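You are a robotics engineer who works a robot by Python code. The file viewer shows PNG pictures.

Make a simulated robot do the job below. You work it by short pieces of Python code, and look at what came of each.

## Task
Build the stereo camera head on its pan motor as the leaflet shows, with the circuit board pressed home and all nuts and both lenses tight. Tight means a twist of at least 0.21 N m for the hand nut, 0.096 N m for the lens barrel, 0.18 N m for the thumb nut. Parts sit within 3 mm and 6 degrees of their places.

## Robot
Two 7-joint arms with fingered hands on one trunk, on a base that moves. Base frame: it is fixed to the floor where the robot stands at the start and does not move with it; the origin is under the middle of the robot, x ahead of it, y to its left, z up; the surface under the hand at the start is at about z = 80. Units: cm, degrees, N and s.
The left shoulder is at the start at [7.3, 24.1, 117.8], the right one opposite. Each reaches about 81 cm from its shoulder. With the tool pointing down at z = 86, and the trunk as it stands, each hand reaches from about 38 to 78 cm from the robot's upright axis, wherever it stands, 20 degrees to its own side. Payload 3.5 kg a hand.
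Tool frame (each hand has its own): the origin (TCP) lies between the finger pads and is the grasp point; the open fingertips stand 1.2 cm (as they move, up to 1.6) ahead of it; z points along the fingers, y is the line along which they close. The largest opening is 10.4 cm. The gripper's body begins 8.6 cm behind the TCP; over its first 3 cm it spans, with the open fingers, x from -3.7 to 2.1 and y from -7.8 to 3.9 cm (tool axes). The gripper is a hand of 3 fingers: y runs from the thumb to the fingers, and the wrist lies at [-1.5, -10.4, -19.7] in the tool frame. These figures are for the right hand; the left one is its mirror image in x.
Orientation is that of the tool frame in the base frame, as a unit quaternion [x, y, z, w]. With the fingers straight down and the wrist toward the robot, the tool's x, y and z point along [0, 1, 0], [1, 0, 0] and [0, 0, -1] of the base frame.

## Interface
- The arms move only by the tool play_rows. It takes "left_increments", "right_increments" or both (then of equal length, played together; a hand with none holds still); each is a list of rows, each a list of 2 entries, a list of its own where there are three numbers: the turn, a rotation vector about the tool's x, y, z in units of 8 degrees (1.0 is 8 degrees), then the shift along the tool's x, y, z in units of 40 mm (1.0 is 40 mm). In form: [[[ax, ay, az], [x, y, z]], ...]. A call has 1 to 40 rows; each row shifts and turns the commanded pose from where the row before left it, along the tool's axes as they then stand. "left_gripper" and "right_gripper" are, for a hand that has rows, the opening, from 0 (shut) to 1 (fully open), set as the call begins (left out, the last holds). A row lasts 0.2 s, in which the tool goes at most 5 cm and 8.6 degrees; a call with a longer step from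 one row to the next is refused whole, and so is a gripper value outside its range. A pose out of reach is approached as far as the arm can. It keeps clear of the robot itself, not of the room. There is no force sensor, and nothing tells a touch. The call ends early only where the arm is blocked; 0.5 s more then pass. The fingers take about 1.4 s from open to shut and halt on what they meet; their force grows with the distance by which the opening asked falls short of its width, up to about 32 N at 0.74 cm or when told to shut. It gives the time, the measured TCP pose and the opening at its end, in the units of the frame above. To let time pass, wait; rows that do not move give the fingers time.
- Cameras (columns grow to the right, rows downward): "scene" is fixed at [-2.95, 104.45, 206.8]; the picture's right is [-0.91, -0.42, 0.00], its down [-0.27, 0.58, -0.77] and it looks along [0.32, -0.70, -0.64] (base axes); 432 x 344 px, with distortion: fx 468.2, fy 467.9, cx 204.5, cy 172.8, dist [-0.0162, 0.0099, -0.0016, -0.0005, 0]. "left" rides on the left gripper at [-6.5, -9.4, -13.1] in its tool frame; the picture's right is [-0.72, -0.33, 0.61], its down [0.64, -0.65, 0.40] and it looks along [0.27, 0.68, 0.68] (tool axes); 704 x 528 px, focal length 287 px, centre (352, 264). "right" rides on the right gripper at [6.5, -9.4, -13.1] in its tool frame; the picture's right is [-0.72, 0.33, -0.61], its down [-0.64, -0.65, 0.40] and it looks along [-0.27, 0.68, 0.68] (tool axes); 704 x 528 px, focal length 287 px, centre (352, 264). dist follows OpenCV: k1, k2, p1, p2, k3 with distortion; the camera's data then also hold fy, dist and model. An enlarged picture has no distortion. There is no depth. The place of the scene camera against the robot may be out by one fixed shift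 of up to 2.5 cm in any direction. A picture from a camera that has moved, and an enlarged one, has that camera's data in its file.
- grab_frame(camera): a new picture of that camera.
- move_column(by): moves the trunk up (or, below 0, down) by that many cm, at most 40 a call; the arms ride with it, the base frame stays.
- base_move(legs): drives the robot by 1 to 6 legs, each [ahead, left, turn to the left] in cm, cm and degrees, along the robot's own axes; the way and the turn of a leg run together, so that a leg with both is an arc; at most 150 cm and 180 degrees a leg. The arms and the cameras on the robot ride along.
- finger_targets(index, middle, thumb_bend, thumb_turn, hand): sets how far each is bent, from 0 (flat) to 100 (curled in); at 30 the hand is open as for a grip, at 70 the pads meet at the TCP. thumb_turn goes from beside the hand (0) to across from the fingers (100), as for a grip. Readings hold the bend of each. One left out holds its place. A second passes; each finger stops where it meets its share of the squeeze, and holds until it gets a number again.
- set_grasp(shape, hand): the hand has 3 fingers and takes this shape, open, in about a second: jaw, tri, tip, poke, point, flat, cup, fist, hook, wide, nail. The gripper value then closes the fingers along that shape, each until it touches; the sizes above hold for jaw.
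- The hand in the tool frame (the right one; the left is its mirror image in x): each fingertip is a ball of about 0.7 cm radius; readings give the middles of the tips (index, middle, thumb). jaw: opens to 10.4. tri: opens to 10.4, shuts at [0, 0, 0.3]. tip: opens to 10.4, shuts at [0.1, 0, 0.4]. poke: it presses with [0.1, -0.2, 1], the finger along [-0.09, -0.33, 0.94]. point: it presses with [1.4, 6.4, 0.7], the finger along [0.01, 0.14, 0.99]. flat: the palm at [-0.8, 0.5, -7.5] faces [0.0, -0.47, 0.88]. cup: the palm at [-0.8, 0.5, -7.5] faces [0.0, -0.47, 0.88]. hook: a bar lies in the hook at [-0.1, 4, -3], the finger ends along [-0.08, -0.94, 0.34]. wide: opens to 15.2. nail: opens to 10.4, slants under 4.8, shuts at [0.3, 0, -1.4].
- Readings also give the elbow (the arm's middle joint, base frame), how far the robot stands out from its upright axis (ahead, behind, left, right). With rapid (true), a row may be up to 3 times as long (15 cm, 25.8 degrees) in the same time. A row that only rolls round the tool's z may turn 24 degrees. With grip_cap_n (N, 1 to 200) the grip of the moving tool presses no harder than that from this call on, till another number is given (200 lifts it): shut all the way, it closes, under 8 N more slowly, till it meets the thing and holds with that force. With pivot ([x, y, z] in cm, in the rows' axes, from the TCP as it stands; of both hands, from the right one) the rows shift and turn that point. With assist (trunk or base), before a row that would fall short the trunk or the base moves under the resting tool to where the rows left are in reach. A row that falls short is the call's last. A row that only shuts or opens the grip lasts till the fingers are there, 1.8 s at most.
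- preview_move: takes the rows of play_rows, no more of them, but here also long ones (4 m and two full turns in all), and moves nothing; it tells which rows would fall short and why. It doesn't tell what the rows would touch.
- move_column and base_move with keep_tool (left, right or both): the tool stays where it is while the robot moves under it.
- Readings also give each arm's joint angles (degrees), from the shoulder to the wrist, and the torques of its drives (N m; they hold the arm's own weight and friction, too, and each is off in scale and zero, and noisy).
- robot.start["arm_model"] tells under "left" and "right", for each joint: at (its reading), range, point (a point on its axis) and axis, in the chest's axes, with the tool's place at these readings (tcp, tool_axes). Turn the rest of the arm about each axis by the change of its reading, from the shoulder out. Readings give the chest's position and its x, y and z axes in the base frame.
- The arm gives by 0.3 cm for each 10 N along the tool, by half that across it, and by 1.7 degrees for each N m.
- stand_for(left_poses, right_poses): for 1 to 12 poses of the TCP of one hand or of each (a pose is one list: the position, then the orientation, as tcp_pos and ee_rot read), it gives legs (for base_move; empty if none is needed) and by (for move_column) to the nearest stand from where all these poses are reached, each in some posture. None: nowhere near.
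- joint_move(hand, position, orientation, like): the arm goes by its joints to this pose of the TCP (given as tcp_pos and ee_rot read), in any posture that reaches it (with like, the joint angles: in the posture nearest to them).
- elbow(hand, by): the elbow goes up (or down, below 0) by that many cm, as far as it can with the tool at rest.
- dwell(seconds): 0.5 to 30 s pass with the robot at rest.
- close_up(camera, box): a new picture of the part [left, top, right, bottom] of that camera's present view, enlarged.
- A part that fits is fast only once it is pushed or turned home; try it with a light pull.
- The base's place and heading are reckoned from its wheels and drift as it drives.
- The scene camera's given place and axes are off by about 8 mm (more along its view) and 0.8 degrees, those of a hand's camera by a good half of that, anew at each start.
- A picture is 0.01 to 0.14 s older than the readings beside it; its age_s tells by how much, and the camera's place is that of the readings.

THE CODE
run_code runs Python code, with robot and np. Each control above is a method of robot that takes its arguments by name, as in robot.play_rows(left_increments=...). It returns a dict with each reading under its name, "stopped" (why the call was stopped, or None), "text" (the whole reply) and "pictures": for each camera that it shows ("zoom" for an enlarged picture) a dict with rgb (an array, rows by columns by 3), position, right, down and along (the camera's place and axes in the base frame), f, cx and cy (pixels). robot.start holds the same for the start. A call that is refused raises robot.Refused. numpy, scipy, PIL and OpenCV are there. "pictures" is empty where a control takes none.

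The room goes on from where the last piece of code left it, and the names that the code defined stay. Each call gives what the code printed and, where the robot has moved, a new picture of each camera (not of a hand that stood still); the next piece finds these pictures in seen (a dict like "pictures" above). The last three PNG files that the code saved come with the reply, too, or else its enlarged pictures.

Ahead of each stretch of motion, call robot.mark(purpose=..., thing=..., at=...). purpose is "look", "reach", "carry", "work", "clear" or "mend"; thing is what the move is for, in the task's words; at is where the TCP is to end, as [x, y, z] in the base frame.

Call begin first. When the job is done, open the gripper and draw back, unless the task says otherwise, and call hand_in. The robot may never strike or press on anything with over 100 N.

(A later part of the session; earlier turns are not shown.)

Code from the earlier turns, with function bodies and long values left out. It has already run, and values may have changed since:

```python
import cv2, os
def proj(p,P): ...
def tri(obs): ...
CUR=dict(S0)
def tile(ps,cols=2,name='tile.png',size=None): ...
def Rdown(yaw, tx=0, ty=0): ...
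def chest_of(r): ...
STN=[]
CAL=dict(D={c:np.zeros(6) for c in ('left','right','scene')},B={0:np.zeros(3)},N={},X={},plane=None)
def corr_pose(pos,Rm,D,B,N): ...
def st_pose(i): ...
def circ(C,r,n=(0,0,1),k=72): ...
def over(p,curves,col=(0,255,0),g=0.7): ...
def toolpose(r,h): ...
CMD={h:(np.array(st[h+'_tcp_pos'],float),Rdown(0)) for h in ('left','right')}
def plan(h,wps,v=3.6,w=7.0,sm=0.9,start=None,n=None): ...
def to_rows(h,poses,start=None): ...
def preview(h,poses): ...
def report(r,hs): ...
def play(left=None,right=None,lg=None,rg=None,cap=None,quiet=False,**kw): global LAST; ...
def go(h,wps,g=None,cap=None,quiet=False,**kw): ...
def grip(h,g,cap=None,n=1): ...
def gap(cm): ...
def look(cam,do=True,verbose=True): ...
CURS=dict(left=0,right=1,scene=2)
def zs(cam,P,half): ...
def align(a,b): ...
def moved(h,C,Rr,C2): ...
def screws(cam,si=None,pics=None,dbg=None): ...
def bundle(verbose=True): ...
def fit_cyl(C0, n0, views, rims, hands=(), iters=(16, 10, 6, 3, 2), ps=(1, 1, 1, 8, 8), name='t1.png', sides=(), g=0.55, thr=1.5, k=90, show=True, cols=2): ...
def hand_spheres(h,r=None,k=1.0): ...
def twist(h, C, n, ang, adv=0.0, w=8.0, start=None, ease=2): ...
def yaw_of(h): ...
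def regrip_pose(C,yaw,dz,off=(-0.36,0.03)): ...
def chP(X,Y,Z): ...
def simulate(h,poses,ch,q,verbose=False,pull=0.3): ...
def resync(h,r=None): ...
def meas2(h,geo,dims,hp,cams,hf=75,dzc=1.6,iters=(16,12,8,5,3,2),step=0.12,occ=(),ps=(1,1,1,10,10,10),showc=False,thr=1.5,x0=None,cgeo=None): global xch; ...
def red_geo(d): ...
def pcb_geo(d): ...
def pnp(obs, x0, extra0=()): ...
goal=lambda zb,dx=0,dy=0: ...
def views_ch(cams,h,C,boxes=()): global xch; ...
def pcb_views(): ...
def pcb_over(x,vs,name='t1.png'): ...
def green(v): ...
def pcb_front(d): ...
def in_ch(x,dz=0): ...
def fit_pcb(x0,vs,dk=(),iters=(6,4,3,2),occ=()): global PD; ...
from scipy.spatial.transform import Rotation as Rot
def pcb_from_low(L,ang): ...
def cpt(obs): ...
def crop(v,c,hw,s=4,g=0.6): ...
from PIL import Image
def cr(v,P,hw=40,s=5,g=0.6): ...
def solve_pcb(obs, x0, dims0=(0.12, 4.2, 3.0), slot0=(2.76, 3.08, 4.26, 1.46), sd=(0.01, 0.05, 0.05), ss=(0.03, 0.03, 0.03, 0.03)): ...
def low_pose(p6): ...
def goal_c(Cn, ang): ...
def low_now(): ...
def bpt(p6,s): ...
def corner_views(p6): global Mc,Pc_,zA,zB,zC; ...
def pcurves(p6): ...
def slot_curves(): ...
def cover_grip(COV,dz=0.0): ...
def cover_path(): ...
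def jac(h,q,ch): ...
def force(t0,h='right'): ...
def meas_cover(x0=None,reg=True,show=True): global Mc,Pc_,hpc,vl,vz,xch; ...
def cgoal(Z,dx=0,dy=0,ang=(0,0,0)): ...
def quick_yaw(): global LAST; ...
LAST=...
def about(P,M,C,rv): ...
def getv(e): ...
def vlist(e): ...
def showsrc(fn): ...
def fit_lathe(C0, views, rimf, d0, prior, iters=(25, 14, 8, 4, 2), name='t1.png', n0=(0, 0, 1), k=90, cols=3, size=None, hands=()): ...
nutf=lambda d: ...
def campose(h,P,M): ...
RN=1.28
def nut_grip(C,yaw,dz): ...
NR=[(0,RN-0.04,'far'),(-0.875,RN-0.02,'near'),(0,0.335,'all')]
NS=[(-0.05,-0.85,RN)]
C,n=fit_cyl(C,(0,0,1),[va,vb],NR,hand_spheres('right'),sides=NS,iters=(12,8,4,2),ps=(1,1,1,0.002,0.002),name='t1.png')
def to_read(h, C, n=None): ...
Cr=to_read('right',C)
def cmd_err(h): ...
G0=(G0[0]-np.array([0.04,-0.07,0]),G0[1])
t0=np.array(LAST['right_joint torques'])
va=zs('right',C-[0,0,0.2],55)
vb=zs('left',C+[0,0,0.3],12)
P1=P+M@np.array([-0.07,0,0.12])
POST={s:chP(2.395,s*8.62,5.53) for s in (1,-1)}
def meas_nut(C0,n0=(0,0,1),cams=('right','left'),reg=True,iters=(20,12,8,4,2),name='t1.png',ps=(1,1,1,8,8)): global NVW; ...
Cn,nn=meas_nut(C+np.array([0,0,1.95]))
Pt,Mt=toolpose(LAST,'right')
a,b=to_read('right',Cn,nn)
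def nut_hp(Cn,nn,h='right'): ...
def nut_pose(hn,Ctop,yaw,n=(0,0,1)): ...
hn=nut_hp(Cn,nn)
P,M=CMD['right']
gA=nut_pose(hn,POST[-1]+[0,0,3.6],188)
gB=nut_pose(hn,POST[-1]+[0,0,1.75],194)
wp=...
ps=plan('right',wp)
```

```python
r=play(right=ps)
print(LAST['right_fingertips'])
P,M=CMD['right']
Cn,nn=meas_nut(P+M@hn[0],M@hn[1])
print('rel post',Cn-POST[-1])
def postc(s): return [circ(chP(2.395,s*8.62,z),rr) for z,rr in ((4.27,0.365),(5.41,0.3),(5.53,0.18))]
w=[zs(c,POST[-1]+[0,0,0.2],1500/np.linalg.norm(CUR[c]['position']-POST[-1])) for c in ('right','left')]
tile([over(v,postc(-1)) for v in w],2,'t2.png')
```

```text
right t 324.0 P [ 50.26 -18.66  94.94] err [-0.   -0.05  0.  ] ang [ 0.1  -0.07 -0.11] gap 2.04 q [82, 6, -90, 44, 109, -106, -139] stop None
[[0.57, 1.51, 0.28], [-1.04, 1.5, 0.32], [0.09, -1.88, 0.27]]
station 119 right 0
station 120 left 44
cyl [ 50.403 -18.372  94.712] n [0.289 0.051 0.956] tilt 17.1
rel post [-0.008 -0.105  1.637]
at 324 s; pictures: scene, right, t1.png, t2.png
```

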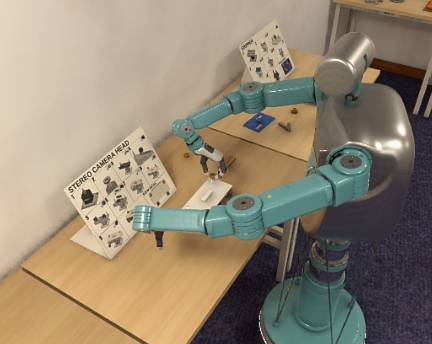

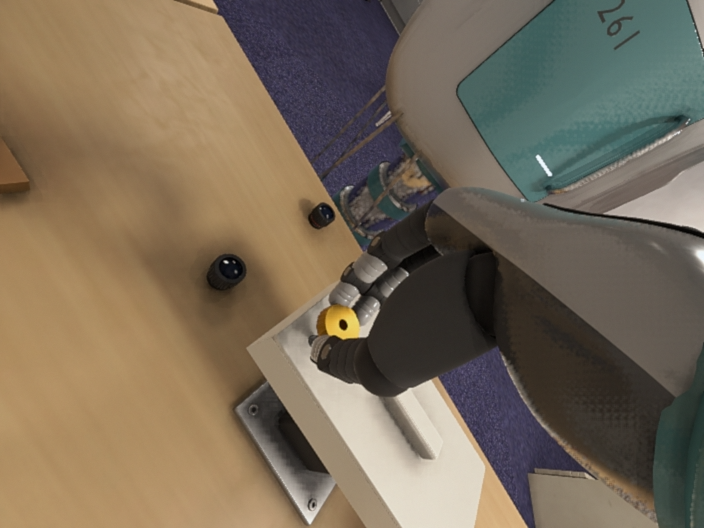

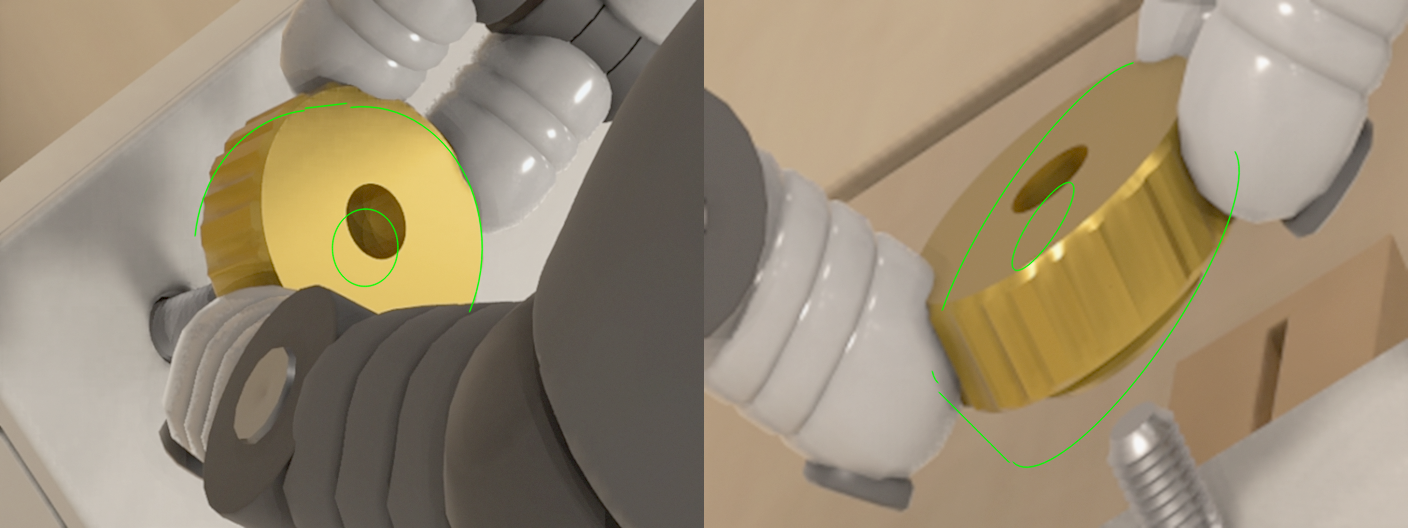

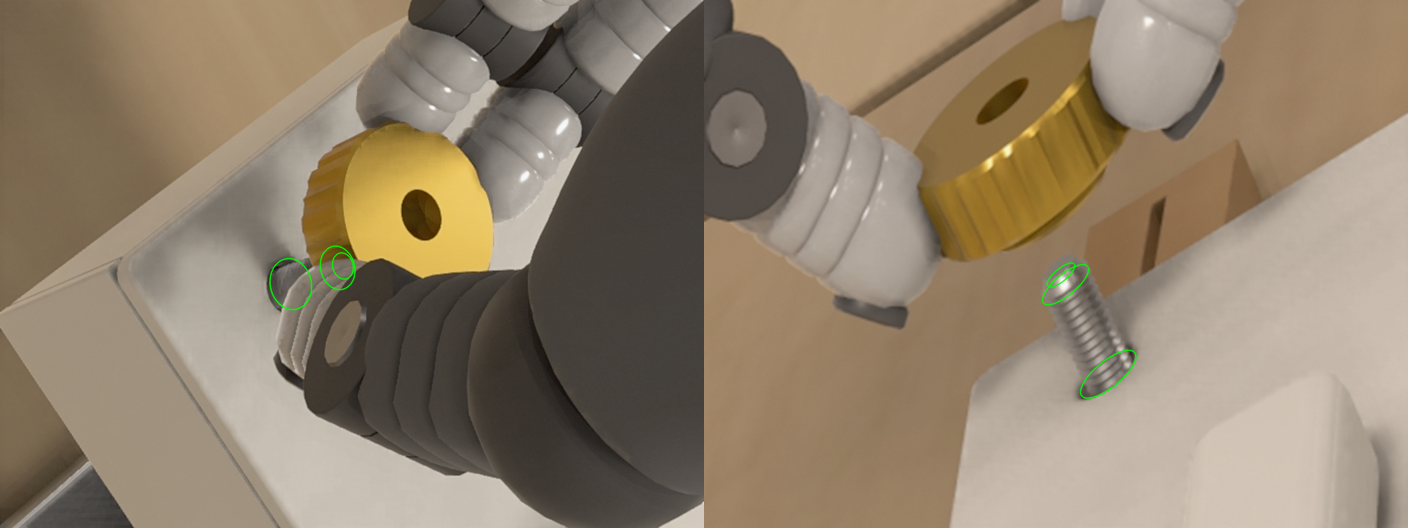

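```python
Ch=tri([(NVW[0],376,221),(NVW[1],346,179)])[0]; print(Ch)
Cn,nn=fit_cyl(Ch,(0,0,1),NVW,NR,hand_spheres('right',k=0.95),sides=NS,iters=(10,6,4,2),ps=(0.1,0.1,0.1,8,8),name='t1.png')
PR=[(-0.12,0.3,'near'),(0,0.19,'all'),(-1.26,0.37,'near')]; PS=[(-0.15,-1.1,0.3)]
Cp,_=fit_cyl(POST[-1],(0,0,1),w,PR,hand_spheres('right',k=0.95)+[(Cn-0.5*nn,1.0)],sides=PS,iters=(10,6,4,2),ps=(0.1,0.1,0.1,0.002,0.002),name='t2.png')
print('post',Cp-POST[-1],'nut bottom rel post',Cn-1.2*nn-Cp)
Pt,Mt=toolpose(LAST,'right'); a,b=to_read('right',Cn,nn); print('nut in tool',Mt.T@(a-Pt),Mt.T@b)
```

```text
[ 50.254 -18.522  94.897]
cyl [ 50.276 -18.519  94.899] n [ 0.025 -0.022  0.999] tilt 1.9
cyl [ 50.476 -18.274  93.077] n [-0. -0.  1.] tilt 0.0
post [ 0.065 -0.007  0.002] nut bottom rel post [-0.23  -0.219  0.623]
nut in tool [-0.133 -0.117  0.062] [-0.041 -0.004 -0.999]
at 324 s; pictures: t1.png, t2.png
```

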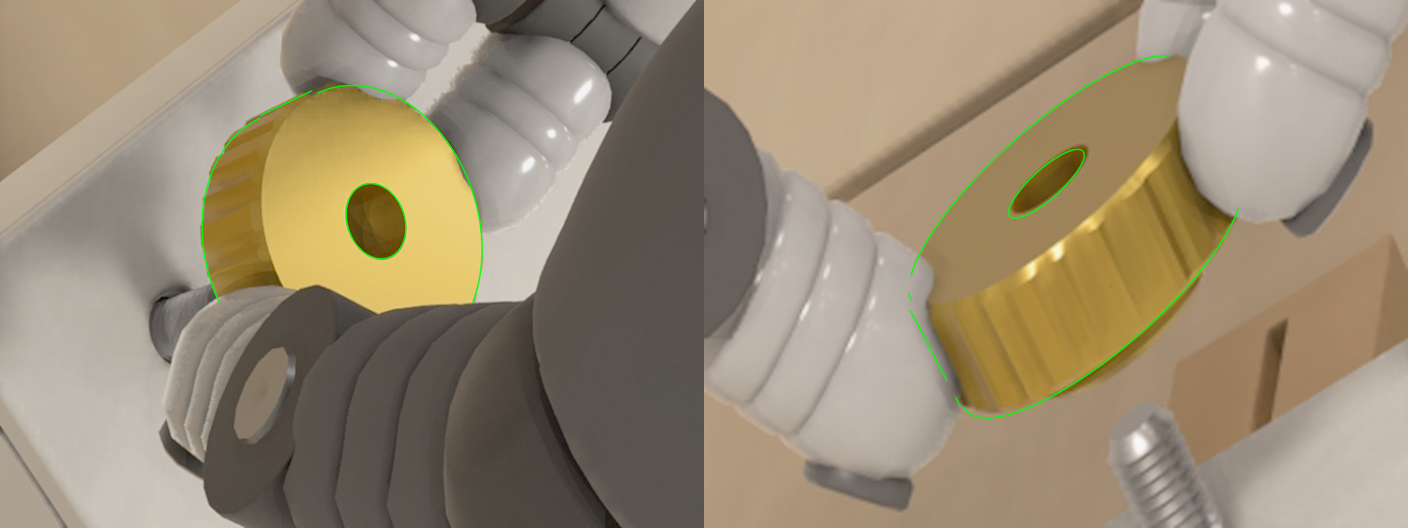

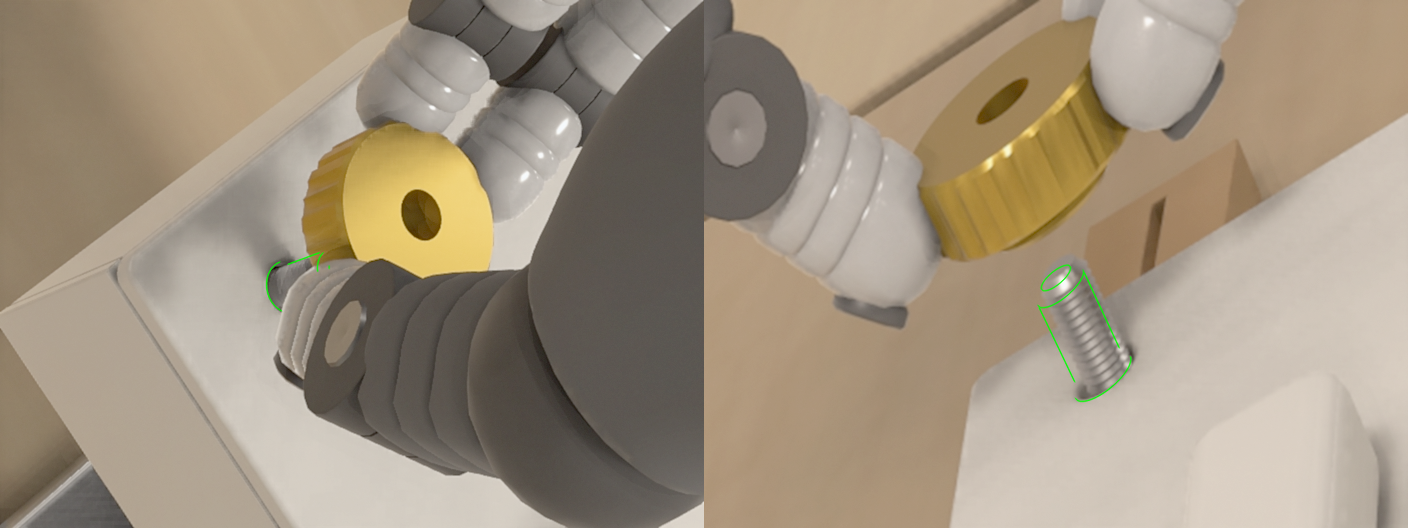

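```python
Cp=POST[-1]+np.array([0.02,0,0.03])
g=moved('right',Cn,align(nn,[0,0,1]),Cp+[0,0,1.2+0.2])
r=go('right',[(g[0],g[1],0.2,1)],sm=0.6)
def hole_tri(C0,views):
    obs=[]
    for v in views:
        im=cv2.GaussianBlur(v['rgb'],(0,0),2).astype(float); L=im[...,0]+im[...,1]
        c=np.ravel(proj(v,C0)); R=v['f']*0.8/np.linalg.norm(v['position']-C0)
        yy,xx=np.mgrid[:L.shape[0],:L.shape[1]]; m=np.hypot(xx-c[0],yy-c[1])<R
        gold=(im[...,2]<0.62*im[...,0])&m
        top=np.percentile(L[gold],70); dk=(L<0.82*top)&gold
        nlab,lab,stats,cen=cv2.connectedComponentsWithStats(dk.astype(np.uint8))
        k=min((i for i in range(1,nlab) if stats[i,4]>150),key=lambda i:np.hypot(*(cen[i]-c)))
        obs.append((v,cen[k][0]+0.5,cen[k][1]+0.5))
    o=tri(obs); print('hole',np.round(o[0],3),np.round(o[1],1).tolist()); return o[0]
def meas_nut2(C0,s,cams=('right','left')):
    global NVW,w
    for c in cams: look(c,do=False); screws(c)
    bundle(False)
    NVW=[zs(c,np.array(C0)-[0,0,0.7],max(9,1050/np.linalg.norm(CUR[c]['position']-C0))) for c in cams]
    Ch=hole_tri(np.array(C0),NVW)
    Cn,nn=fit_cyl(Ch,(0,0,1),NVW,NR,hand_spheres('right',k=0.95),sides=NS,iters=(10,6,4,2),ps=(0.1,0.1,0.1,8,8),show=False)
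    cs=[circ(Cn,RN,nn),circ(Cn,0.335,nn),circ(Cn-0.875*nn,RN,nn),circ(Cn-1.2*nn,0.335,nn)]+postc(s)
    tile([over(v,cs) for v in NVW],2,'t1.png')
    print('nut bottom rel post',np.round(Cn-1.2*nn-POST[s],3))
    return Cn,nn
Cn,nn=meas_nut2(Cp+[0,0,1.4],-1)
```

```text
right t 325.3 P [ 50.3  -18.36  94.41] err [-0.12 -0.   -0.14] ang [-0.07 -0.13 -0.22] gap 2.04 q [82, 4, -91, 43, 108, -106, -138] stop None
station 121 right 0
station 122 left 44
hole [ 50.403 -18.268  94.41 ] [[1.1, -1.9], [-1.2, 3.0]]
cyl [ 50.424 -18.266  94.415] n [0.    0.002 1.   ] tilt 0.1
nut bottom rel post [ 0.012 -0.002  0.14 ]
at 325 s; pictures: scene, right, t1.png
```

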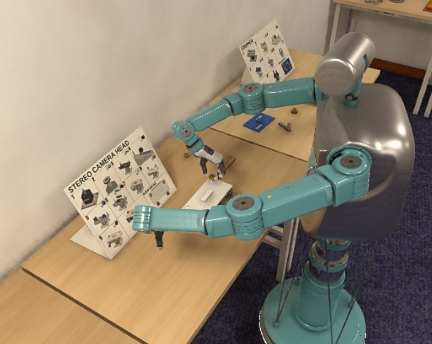

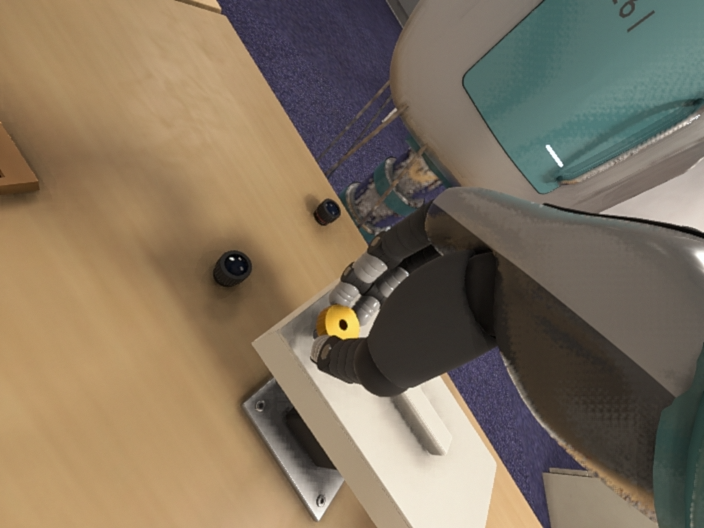

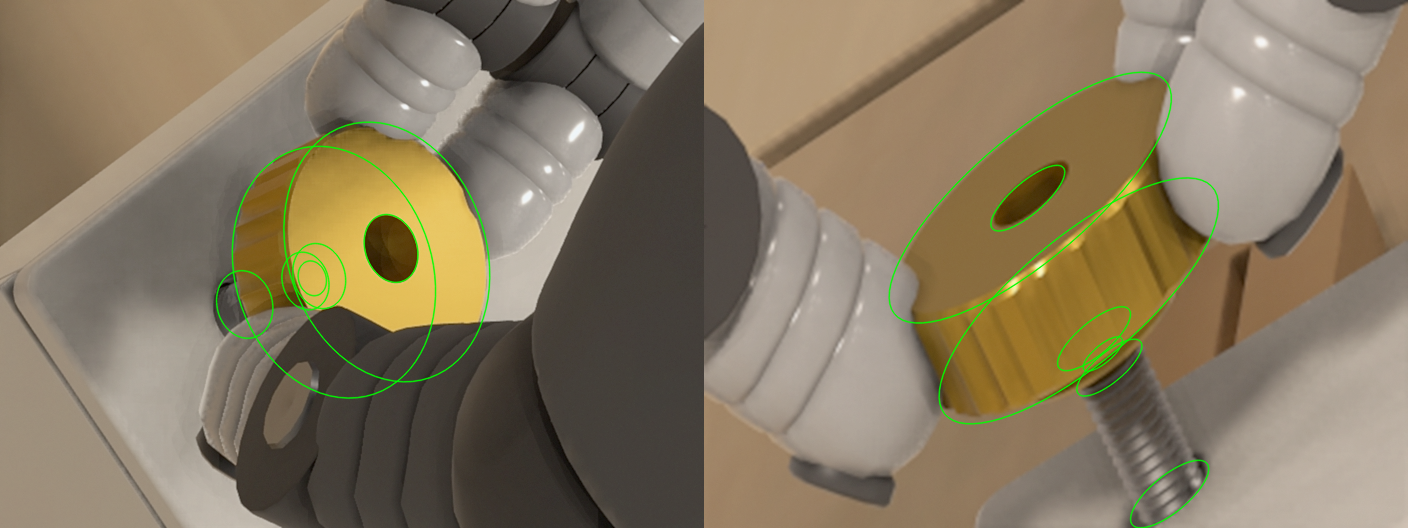

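```python
t0=np.array(LAST['right_joint torques']); P,M=CMD['right']
r=play(right=[(P+np.array([0,0,-0.11*k]),M) for k in range(1,7)])
print(force(t0),LAST['right_fingertips'])
dz=toolpose(LAST,'right')[0][2]-94.41
Cn,nn=meas_nut2(Cn+[0,0,dz],-1)
```

```text
right t 326.8 P [ 50.38 -18.39  93.68] err [-0.04 -0.03 -0.21] ang [-0.01  0.12 -0.12] gap 2.04 q [81, 4, -91, 42, 108, -105, -139] stop None
[-0.2 -1.1 -2.8] [[0.57, 1.51, 0.28], [-1.04, 1.5, 0.32], [0.09, -1.88, 0.27]]
station 123 right 0
station 124 left 44
hole [ 50.407 -18.248  93.729] [[1.6, -2.8], [-1.8, 4.4]]
cyl [ 50.388 -18.277  93.739] n [-0.009 -0.007  1.   ] tilt 0.7
nut bottom rel post [-0.013 -0.003 -0.536]
at 327 s; pictures: scene, right, t1.png
```

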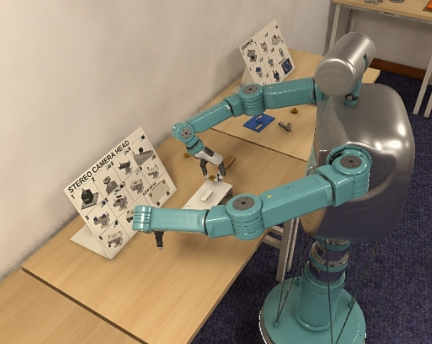

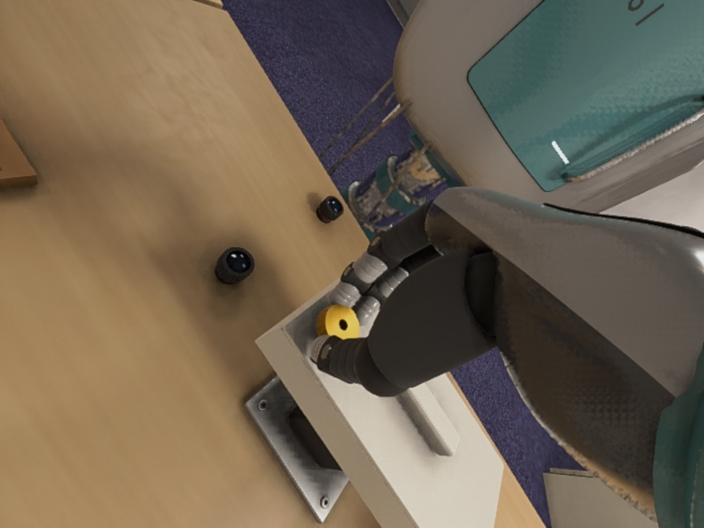

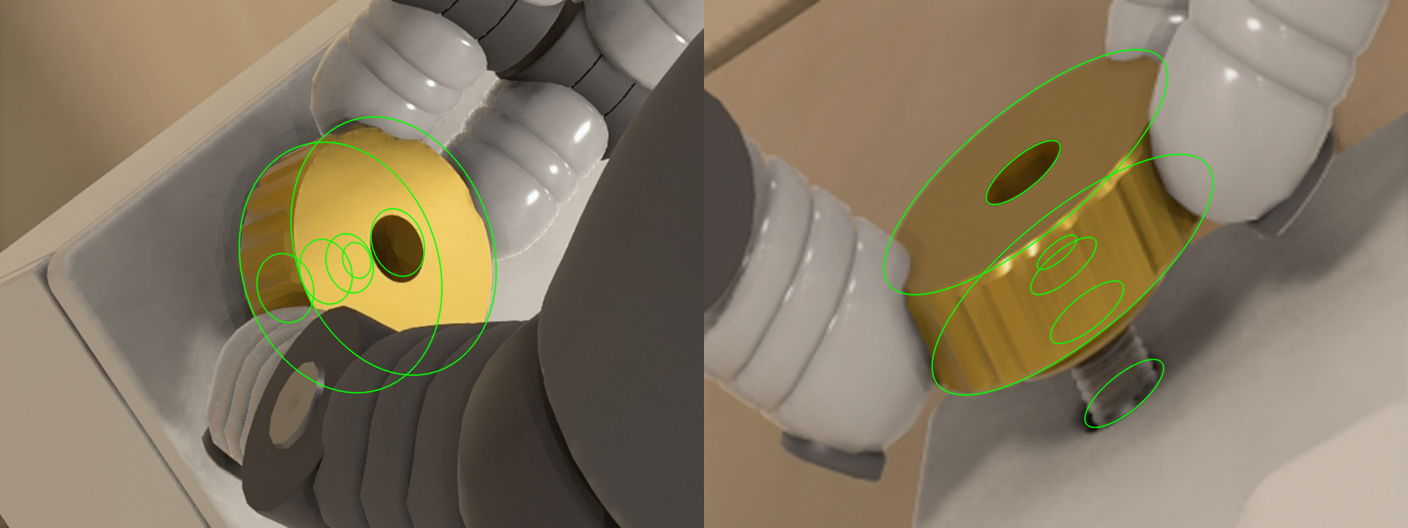

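```python
t0=np.array(LAST['right_joint torques']); P,M=CMD['right']; z0=toolpose(LAST,'right')[0][2]
r=play(right=[(P+np.array([0,0,-0.12*k]),M) for k in range(1,6)])
print(force(t0),LAST['right_fingertips'])
dz=toolpose(LAST,'right')[0][2]-z0
Cn,nn=meas_nut2(Cn+[0,0,dz],-1)
```

```text
right t 328.3 P [ 50.41 -18.46  93.35] err [-0.01 -0.1   0.06] ang [-0.01  0.12 -0.12] gap 1.96 q [80, 3, -91, 41, 107, -105, -140] stop None
[-1.4  1.4 -4.2] [[0.57, 1.51, 0.28], [-1.04, 1.5, 0.32], [0.0, -1.8, 0.25]]
station 125 right 0
station 126 left 44
hole [ 50.389 -18.191  93.459] [[-0.5, 1.0], [0.6, -1.5]]
cyl [ 50.415 -18.215  93.439] n [0.002 0.004 1.   ] tilt 0.3
nut bottom rel post [ 0.002  0.047 -0.836]
at 328 s; pictures: scene, right, t1.png
```

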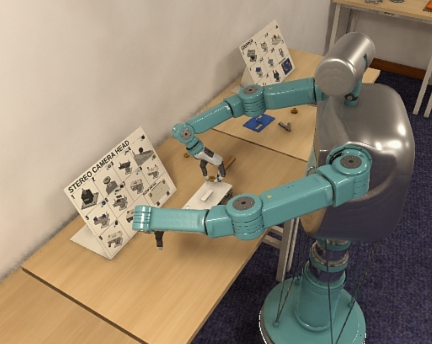

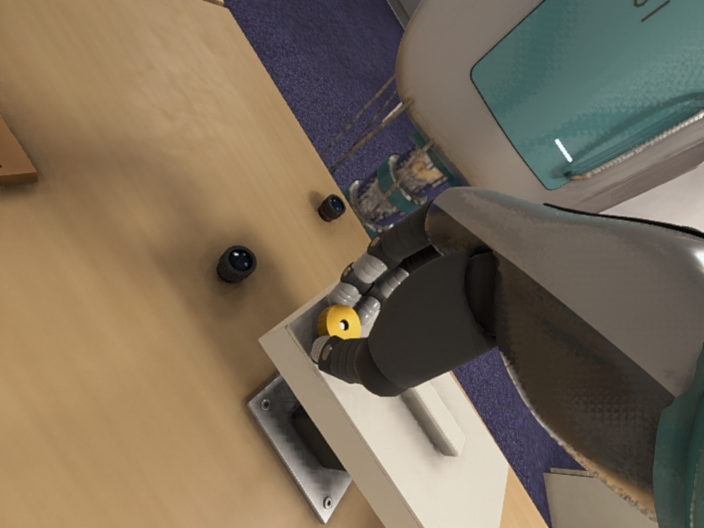

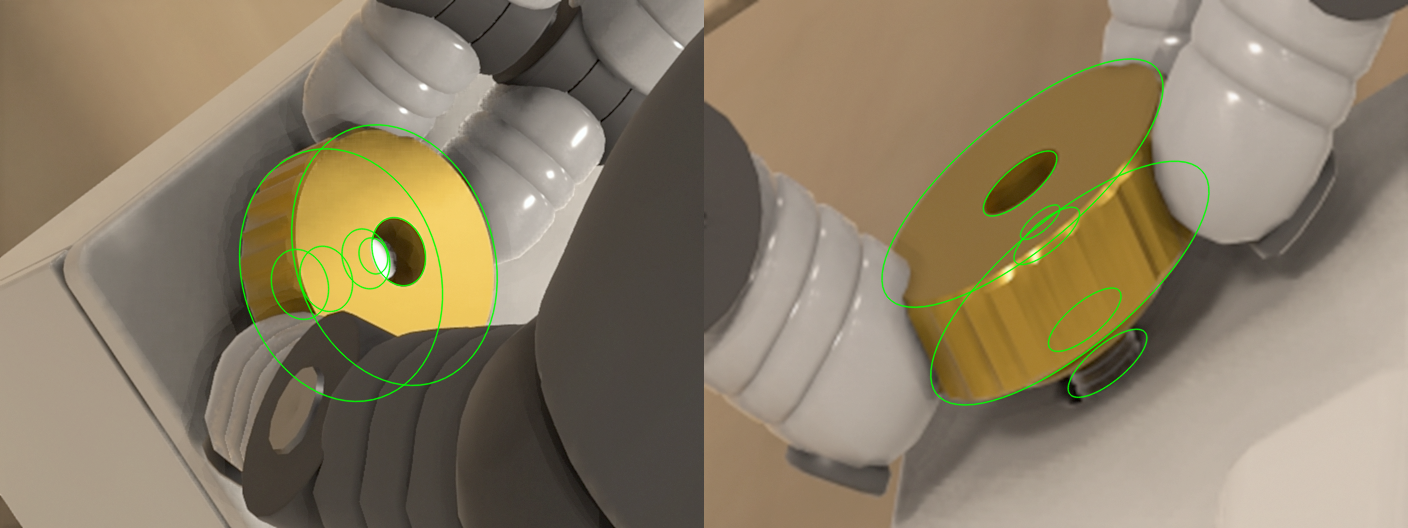

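```python
AX={s:POST[s].copy() for s in (1,-1)}
Pt,Mt=toolpose(LAST,'right'); tn=Mt.T@(to_read('right',Cn)-Pt); print('nut in tool',tn)
def first_stroke(h,axis,tn,ang,adv,w=12,ebias=(0,0.03)):
    P,M=CMD[h]; Cc=P+M@tn; d=np.r_[axis[:2]+np.array(ebias)-Cc[:2],0]
    ps=twist(h,Cc,[0,0,-1],ang,adv,w=w)
    return [(p+d*min(1,(i+1)/5),m) for i,(p,m) in enumerate(ps)]
ps=first_stroke('right',AX[-1],tn,270,0.05)
print(len(ps),preview('right',ps))
```

```text
nut in tool [-0.373 -0.147 -0.126]
25 every row is in reach
right fingertips at the last pose, as now bent (base frame): [[51.8, -19.6, 92.8], [50.1, -20.0, 92.8], [50.4, -16.6, 92.9]]
at 328 s; pictures: scene
```

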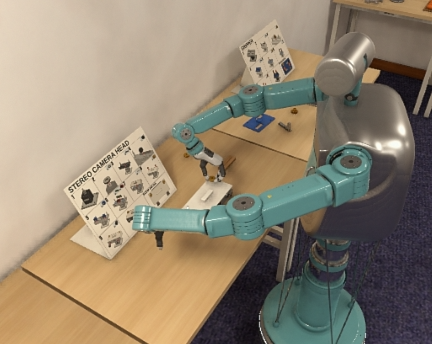

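```python
ims=[]
for i in (117,119,121,123,125):
    im=STN[i]['pic']['rgb']; ims.append(cv2.resize(im[285:365,300:380],None,fx=4,fy=4,interpolation=cv2.INTER_CUBIC))
    s=STN[i]; Pt,Mt=toolpose(s['read'],'right')
    print(i,np.round(Mt.T@(s['pos']-Pt),2),np.round(CAL['N'].get(i,np.zeros(6)),2), np.round(np.degrees(Rot.from_matrix((Mt.T@s['R'])).as_rotvec()),2))
Image.fromarray(np.hstack(ims)).save('t1.png')
```

```text
117 [  6.38  -9.57 -13.06] [ 0.05 -0.09  0.05 -0.12  0.05 -0.03] [-38.74  47.95 134.33]
119 [  6.47  -9.47 -13.1 ] [ 0.02 -0.    0.02  0.02  0.04  0.  ] [-38.59  48.14 134.41]
121 [  6.47  -9.55 -13.07] [-0.01 -0.08  0.01  0.11 -0.01  0.01] [-38.84  48.03 134.42]
123 [  6.46  -9.46 -13.13] [ 0.03 -0.05  0.02  0.06  0.05  0.01] [-38.72  47.85 134.43]
125 [  6.31  -9.44 -13.21] [-0.07 -0.08  0.04  0.15 -0.09  0.08] [-38.8   47.76 134.5 ]
at 328 s; pictures: t1.png
```

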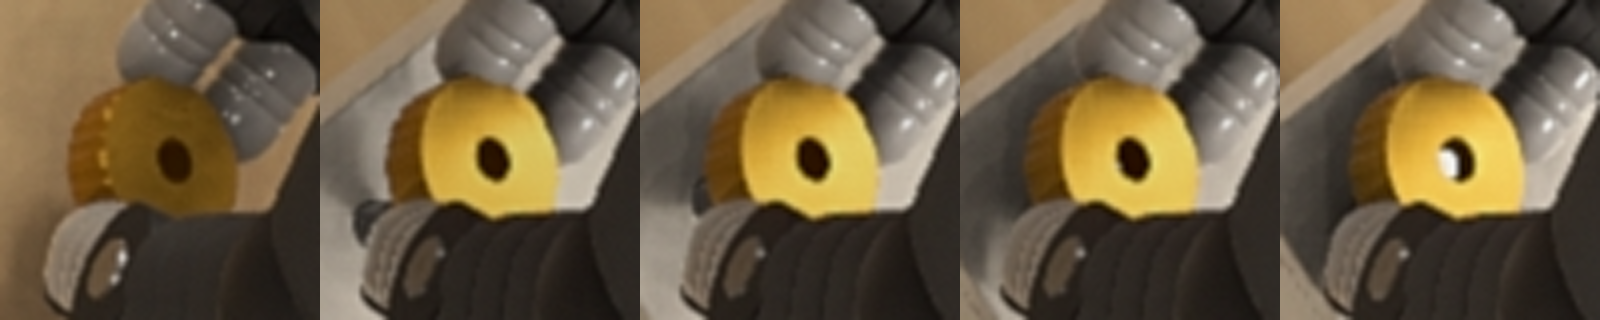

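```python
MOUNT={}
for h in ('left','right'):
    L=[(toolpose(s['read'],h),s) for s in STN if s['cam']==h and 'read' in s and h+'_tcp_pos' in s['read']]
    L=[(Mt.T@(s['pos']-Pt),Mt.T@s['R']) for (Pt,Mt),s in L]
    ok=[k for k in L if np.linalg.norm(k[0]-np.array([6.5 if h=='right' else -6.5,-9.4,-13.1]))<0.4]
    pm=np.mean([k[0] for k in ok],0); Rm=Rot.from_matrix(np.array([k[1] for k in ok])).mean().as_matrix()
    MOUNT[h]=corr_pose(pm,Rm,CAL['D'][h],np.zeros(3),np.zeros(6)); print(h,len(ok),pm,MOUNT[h][0])
def in_tool(h,C,n=None,i=None):
    p1,R1=st_pose(CURS[h] if i is None else i); p0,R0=MOUNT[h]
    c=p0+R0@(R1.T@(np.array(C)-p1))
    return c if n is None else (c,R0@R1.T@np.array(n))
for i,Cc in ((117,[63.306,-42.147,83.142]),(119,[50.276,-18.519,94.899]),(121,[50.424,-18.266,94.415]),(123,[50.388,-18.277,93.739]),(125,[50.415,-18.215,93.439])): print(i,in_tool('right',Cc,i=i))
tn=np.array([-0.15,-0.14,0.0])
ps=first_stroke('right',AX[-1],tn,270,0.05)
robot.mark(purpose='work',thing='thumb nut',at=[float(v) for v in ps[-1][0]])
r=play(right=ps,rg=0.0,cap=12,rapid=True)
print(LAST['right_fingertips'])
Cn,nn=meas_nut2(Cn-[0,0,0.07],-1); print(in_tool('right',Cn))
```

```text
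left 48 [ -6.524  -9.435 -13.088] [ -6.598  -9.341 -13.145]
right 76 [  6.482  -9.4   -13.09 ] [  6.09   -8.855 -12.809]
117 [-0.174 -0.129  0.003]
119 [-0.154 -0.041  0.053]
121 [-0.131 -0.084  0.003]
123 [-0.111 -0.035 -0.004]
125 [-0.195 -0.066 -0.029]
right t 333.8 P [ 50.6  -18.3   93.25] err [0.01 0.04 0.01] ang [-0.26 -0.36 -0.12] gap 1.8 q [79, 3, -94, 70, 66, -116, 158] stop None
[[0.71, 1.43, 0.28], [-1.2, 1.34, 0.45], [0.11, -1.83, 0.23]]
station 127 right 0
station 128 left 44
Traceback (most recent call last):
  File "code173", line 19, in <module>
    Cn,nn=meas_nut2(Cn-[0,0,0.07],-1); print(in_tool('right',Cn))
          ~~~~~~~~~^^^^^^^^^^^^^^^^^^
  File "code168", line 22, in meas_nut2
    Ch=hole_tri(np.array(C0),NVW)
  File "code168", line 12, in hole_tri
    top=np.percentile(L[gold],70); dk=(L<0.82*top)&gold
IndexError: index -1 is out of bounds for axis 0 with size 0
at 334 s; pictures: scene, right, 1612_zoom.png, 1613_zoom.png, 1614_zoom.png
```

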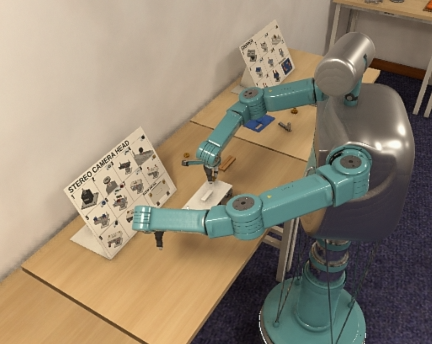

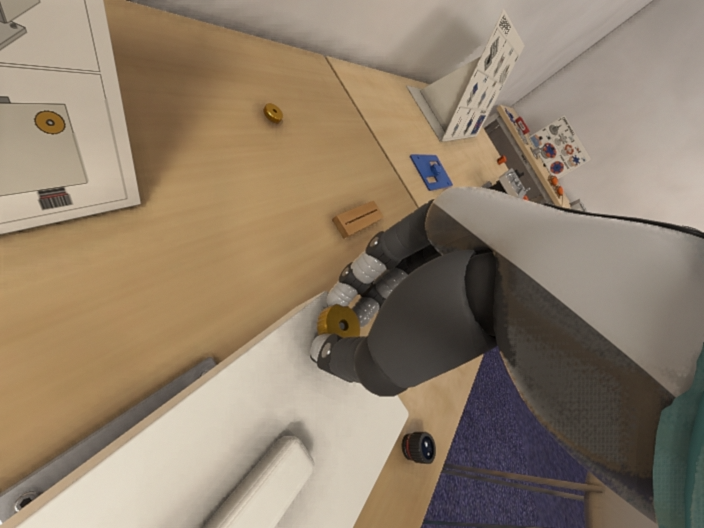

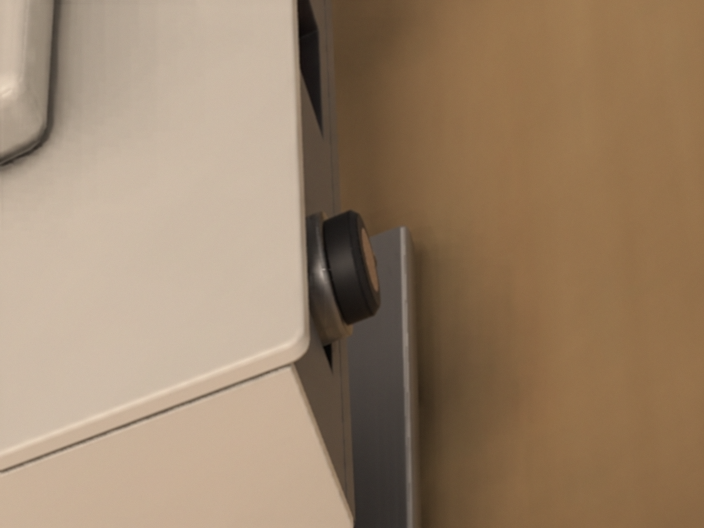

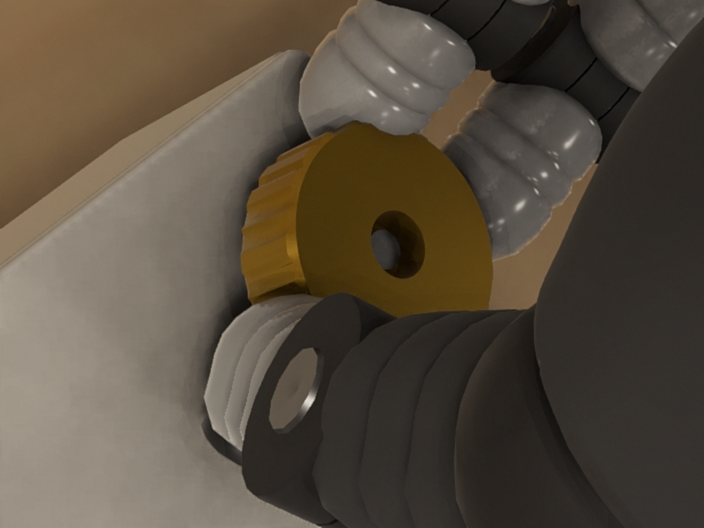

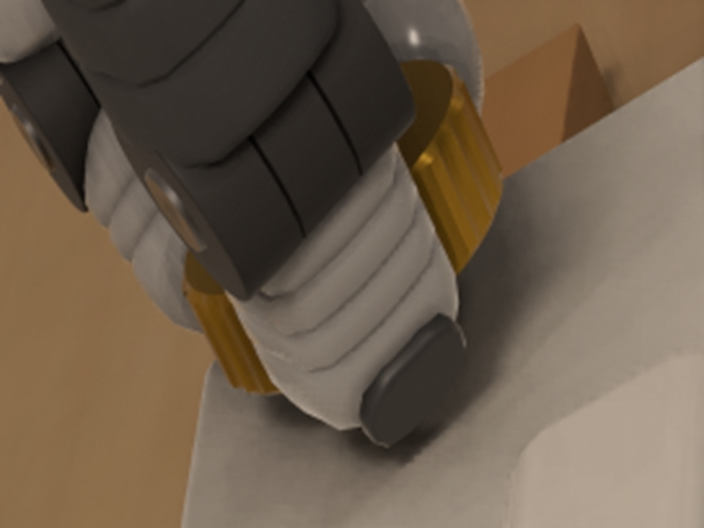

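```python
OFF=(-0.14,-0.07)
def back(s,y0,y1,z,op=3.6,w=17,h='right'):
    C=np.r_[AX[s][:2]+np.array([0,0.03]),z]
    P,M=CMD[h]; st=regrip_pose(C,y0,0.15,OFF)
    play(**{h:[((P+st[0])/2,M),st],h[0]+'g':gap(op)},quiet=True)
    ps=twist(h,C,[0,0,1],y1-y0,0,w=w); N=len(ps)
    ps=[(p-np.array([0,0,0.15*np.clip((i-(N-4))/3,0,1)]),m) for i,(p,m) in enumerate(ps)]
    return play(**{h:ps},rapid=True)
def fwd(s,ang,adv,cap=12,w=12,h='right'):
    C=np.r_[AX[s][:2]+np.array([0,0.03]),0]
    play(**{h:[CMD[h]],h[0]+'g':0.0},cap=cap,quiet=True); print('  tips',LAST[h+'_fingertips'])
    r=play(**{h:twist(h,C,[0,0,-1],ang,adv,w=w)},rapid=True); print('  tips',LAST[h+'_fingertips']); return r
print(yaw_of('right'))
r=back(-1,yaw_of('right'),200,93.42)
Cn,nn=meas_nut2(np.r_[AX[-1][:2],93.34],-1); print(in_tool('right',Cn))
```

```text
-75.98025492914797
right t 339.6 P [ 50.33 -18.33  93.34] err [-0.06  0.06 -0.08] ang [ 0.23  0.12 -0.21] gap 3.5 q [84, -1, -103, 37, 114, -104, -146] stop None
station 129 right 0
station 130 left 44
hole [ 50.382 -18.208  93.387] [[-0.6, 0.9], [0.5, -1.4]]
cyl [ 50.405 -18.244  93.365] n [-0.003  0.002  1.   ] tilt 0.2
nut bottom rel post [-0.002  0.019 -0.911]
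[-0.068 -0.119  0.033]
at 340 s; pictures: scene, right, t1.png
```

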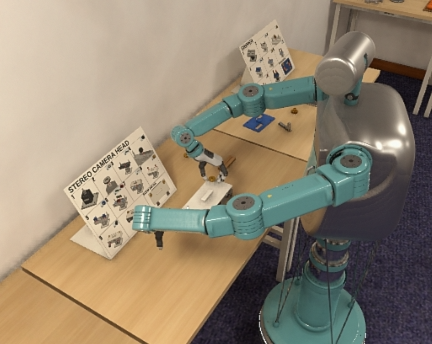

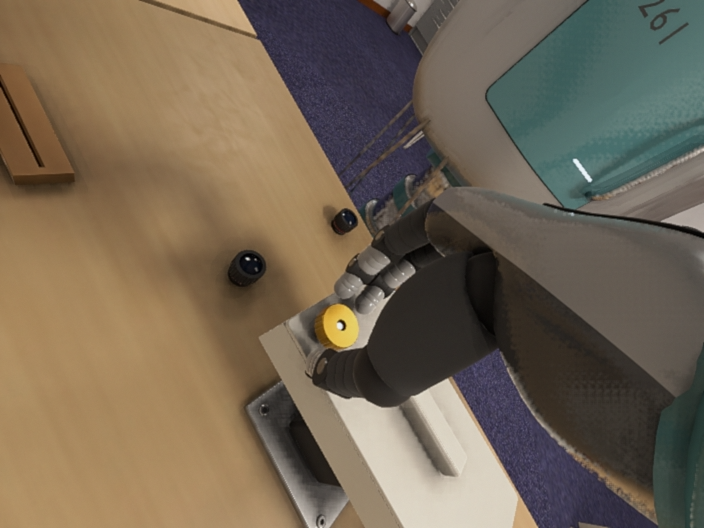

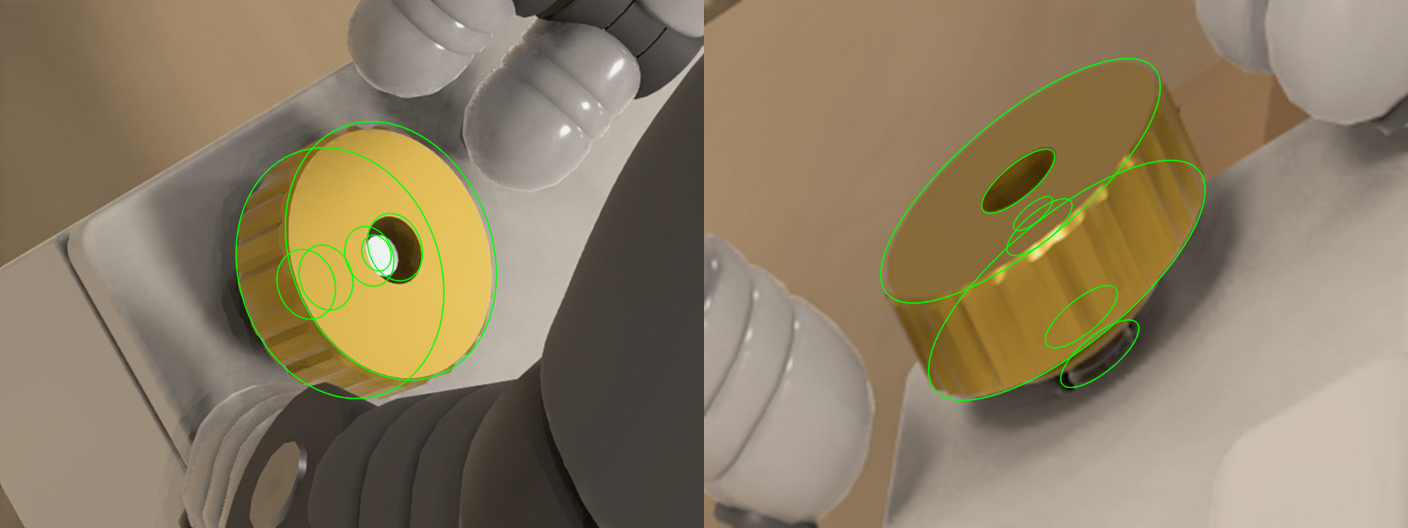

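```python
ztop=93.365
for k in range(2):
    fwd(-1,272,0.12); ztop-=0.076
    back(-1,yaw_of('right'),200,max(ztop+0.05,93.22))
Cn,nn=meas_nut2(np.r_[AX[-1][:2],ztop],-1); print(in_tool('right',Cn))
```

```text
tips [[0.62, 1.34, 0.42], [-1.06, 1.44, 0.36], [0.0, -1.84, 0.3]]
right t 346.6 P [ 50.64 -18.15  93.26] err [ 0.07  0.11 -0.04] ang [-0.08 -0.24 -0.39] gap 1.48 q [81, 4, -98, 74, 66, -113, 159] stop None
  tips [[0.66, 1.26, 0.45], [-1.04, 1.48, 0.25], [0.08, -1.8, 0.28]]
right t 351.3 P [ 50.43 -18.16  93.44] err [0.04 0.23 0.1 ] ang [   0.19    0.03 -122.17] gap 3.52 q [114, 22, -147, 102, 82, -3, 23] stop None
  tips [[0.62, 1.47, 0.44], [-1.06, 1.34, 0.36], [0.0, -2.22, 0.33]]
right t 356.3 P [ 50.81 -18.45  93.12] err [ 0.24 -0.19 -0.1 ] ang [ -0.13   0.1  -26.26] gap 1.78 q [80, -1, -95, 57, 76, -115, 173] stop None
  tips [[0.59, 1.19, 0.23], [-1.06, 1.34, 0.36], [0.05, -1.73, 0.17]]
right t 362.9 P [ 50.54 -18.43  93.37] err [ 0.15 -0.04  0.11] ang [  0.29   0.22 -25.84] gap 3.54 q [84, 8, -101, 46, 122, -94, -124] stop None
station 131 right 0
station 132 left 44
hole [ 50.369 -18.258  93.266] [[0.2, -1.0], [-0.7, 1.3]]
cyl [ 50.385 -18.261  93.236] n [0.008 0.005 1.   ] tilt 0.5
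nut bottom rel post [-0.036 -0.002 -1.039]
[-0.078  0.175  0.001]
at 363 s; pictures: scene, right, t1.png
```

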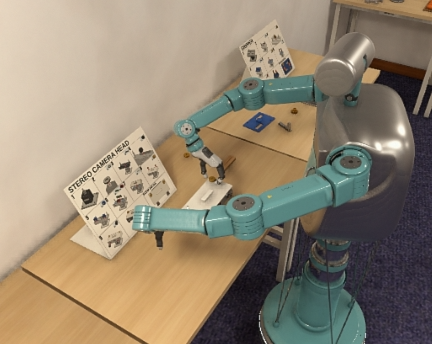

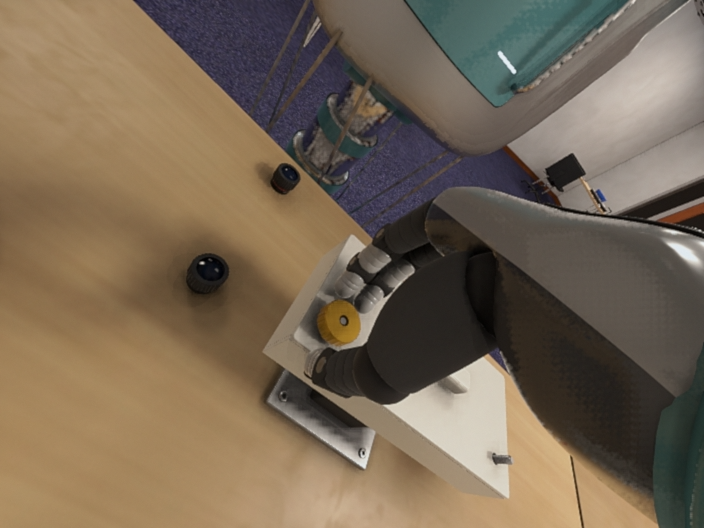

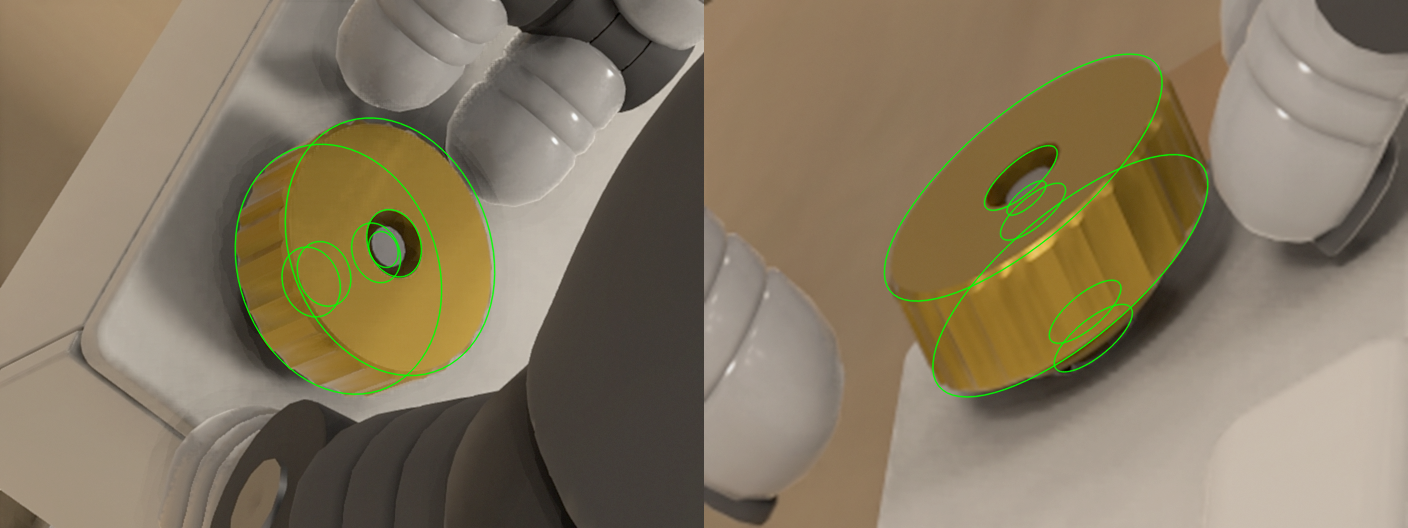

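```python
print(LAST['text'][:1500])
showsrc(to_rows); showsrc(resync); showsrc(preview); showsrc(report)
print(yaw_of('right'))
Pt,Mt=toolpose(LAST,'right'); print(Pt,Mt,np.degrees(np.arctan2(Mt[1,1],Mt[0,1])))
```

```text
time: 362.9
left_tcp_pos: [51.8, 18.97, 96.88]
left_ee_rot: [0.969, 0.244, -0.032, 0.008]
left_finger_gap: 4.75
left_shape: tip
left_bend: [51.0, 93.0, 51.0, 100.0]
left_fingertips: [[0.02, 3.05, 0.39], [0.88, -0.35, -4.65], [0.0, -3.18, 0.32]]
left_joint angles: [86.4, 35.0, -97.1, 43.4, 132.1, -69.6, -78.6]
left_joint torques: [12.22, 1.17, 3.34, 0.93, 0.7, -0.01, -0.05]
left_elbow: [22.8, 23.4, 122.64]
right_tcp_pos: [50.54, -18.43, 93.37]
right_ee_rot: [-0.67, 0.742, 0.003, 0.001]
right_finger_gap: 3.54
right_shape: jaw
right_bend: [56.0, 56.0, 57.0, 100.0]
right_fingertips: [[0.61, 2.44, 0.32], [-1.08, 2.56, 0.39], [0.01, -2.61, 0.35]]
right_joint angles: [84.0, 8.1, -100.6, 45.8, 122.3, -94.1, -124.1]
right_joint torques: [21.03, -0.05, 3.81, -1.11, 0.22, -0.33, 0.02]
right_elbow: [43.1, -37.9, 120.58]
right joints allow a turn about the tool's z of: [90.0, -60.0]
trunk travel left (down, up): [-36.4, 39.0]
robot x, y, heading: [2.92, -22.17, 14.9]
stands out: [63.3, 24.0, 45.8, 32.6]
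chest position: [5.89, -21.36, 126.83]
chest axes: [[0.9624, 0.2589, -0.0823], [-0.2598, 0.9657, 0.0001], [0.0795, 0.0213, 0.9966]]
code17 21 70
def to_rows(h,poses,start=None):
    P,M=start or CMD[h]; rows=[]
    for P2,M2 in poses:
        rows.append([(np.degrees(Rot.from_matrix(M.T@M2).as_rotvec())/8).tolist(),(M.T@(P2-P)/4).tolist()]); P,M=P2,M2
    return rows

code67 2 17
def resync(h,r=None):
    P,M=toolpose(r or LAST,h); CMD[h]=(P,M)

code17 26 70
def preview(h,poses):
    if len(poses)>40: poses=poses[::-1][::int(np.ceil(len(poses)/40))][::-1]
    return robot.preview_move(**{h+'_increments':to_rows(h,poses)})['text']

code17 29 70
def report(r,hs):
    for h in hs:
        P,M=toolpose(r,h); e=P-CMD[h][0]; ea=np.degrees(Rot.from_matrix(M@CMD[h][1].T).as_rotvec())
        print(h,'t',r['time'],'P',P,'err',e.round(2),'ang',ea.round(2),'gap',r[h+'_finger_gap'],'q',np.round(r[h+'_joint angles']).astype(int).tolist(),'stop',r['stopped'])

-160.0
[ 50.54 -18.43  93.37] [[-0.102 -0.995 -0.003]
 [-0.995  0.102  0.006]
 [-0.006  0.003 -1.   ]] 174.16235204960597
at 363 s; pictures: none, as the robot has not moved
```

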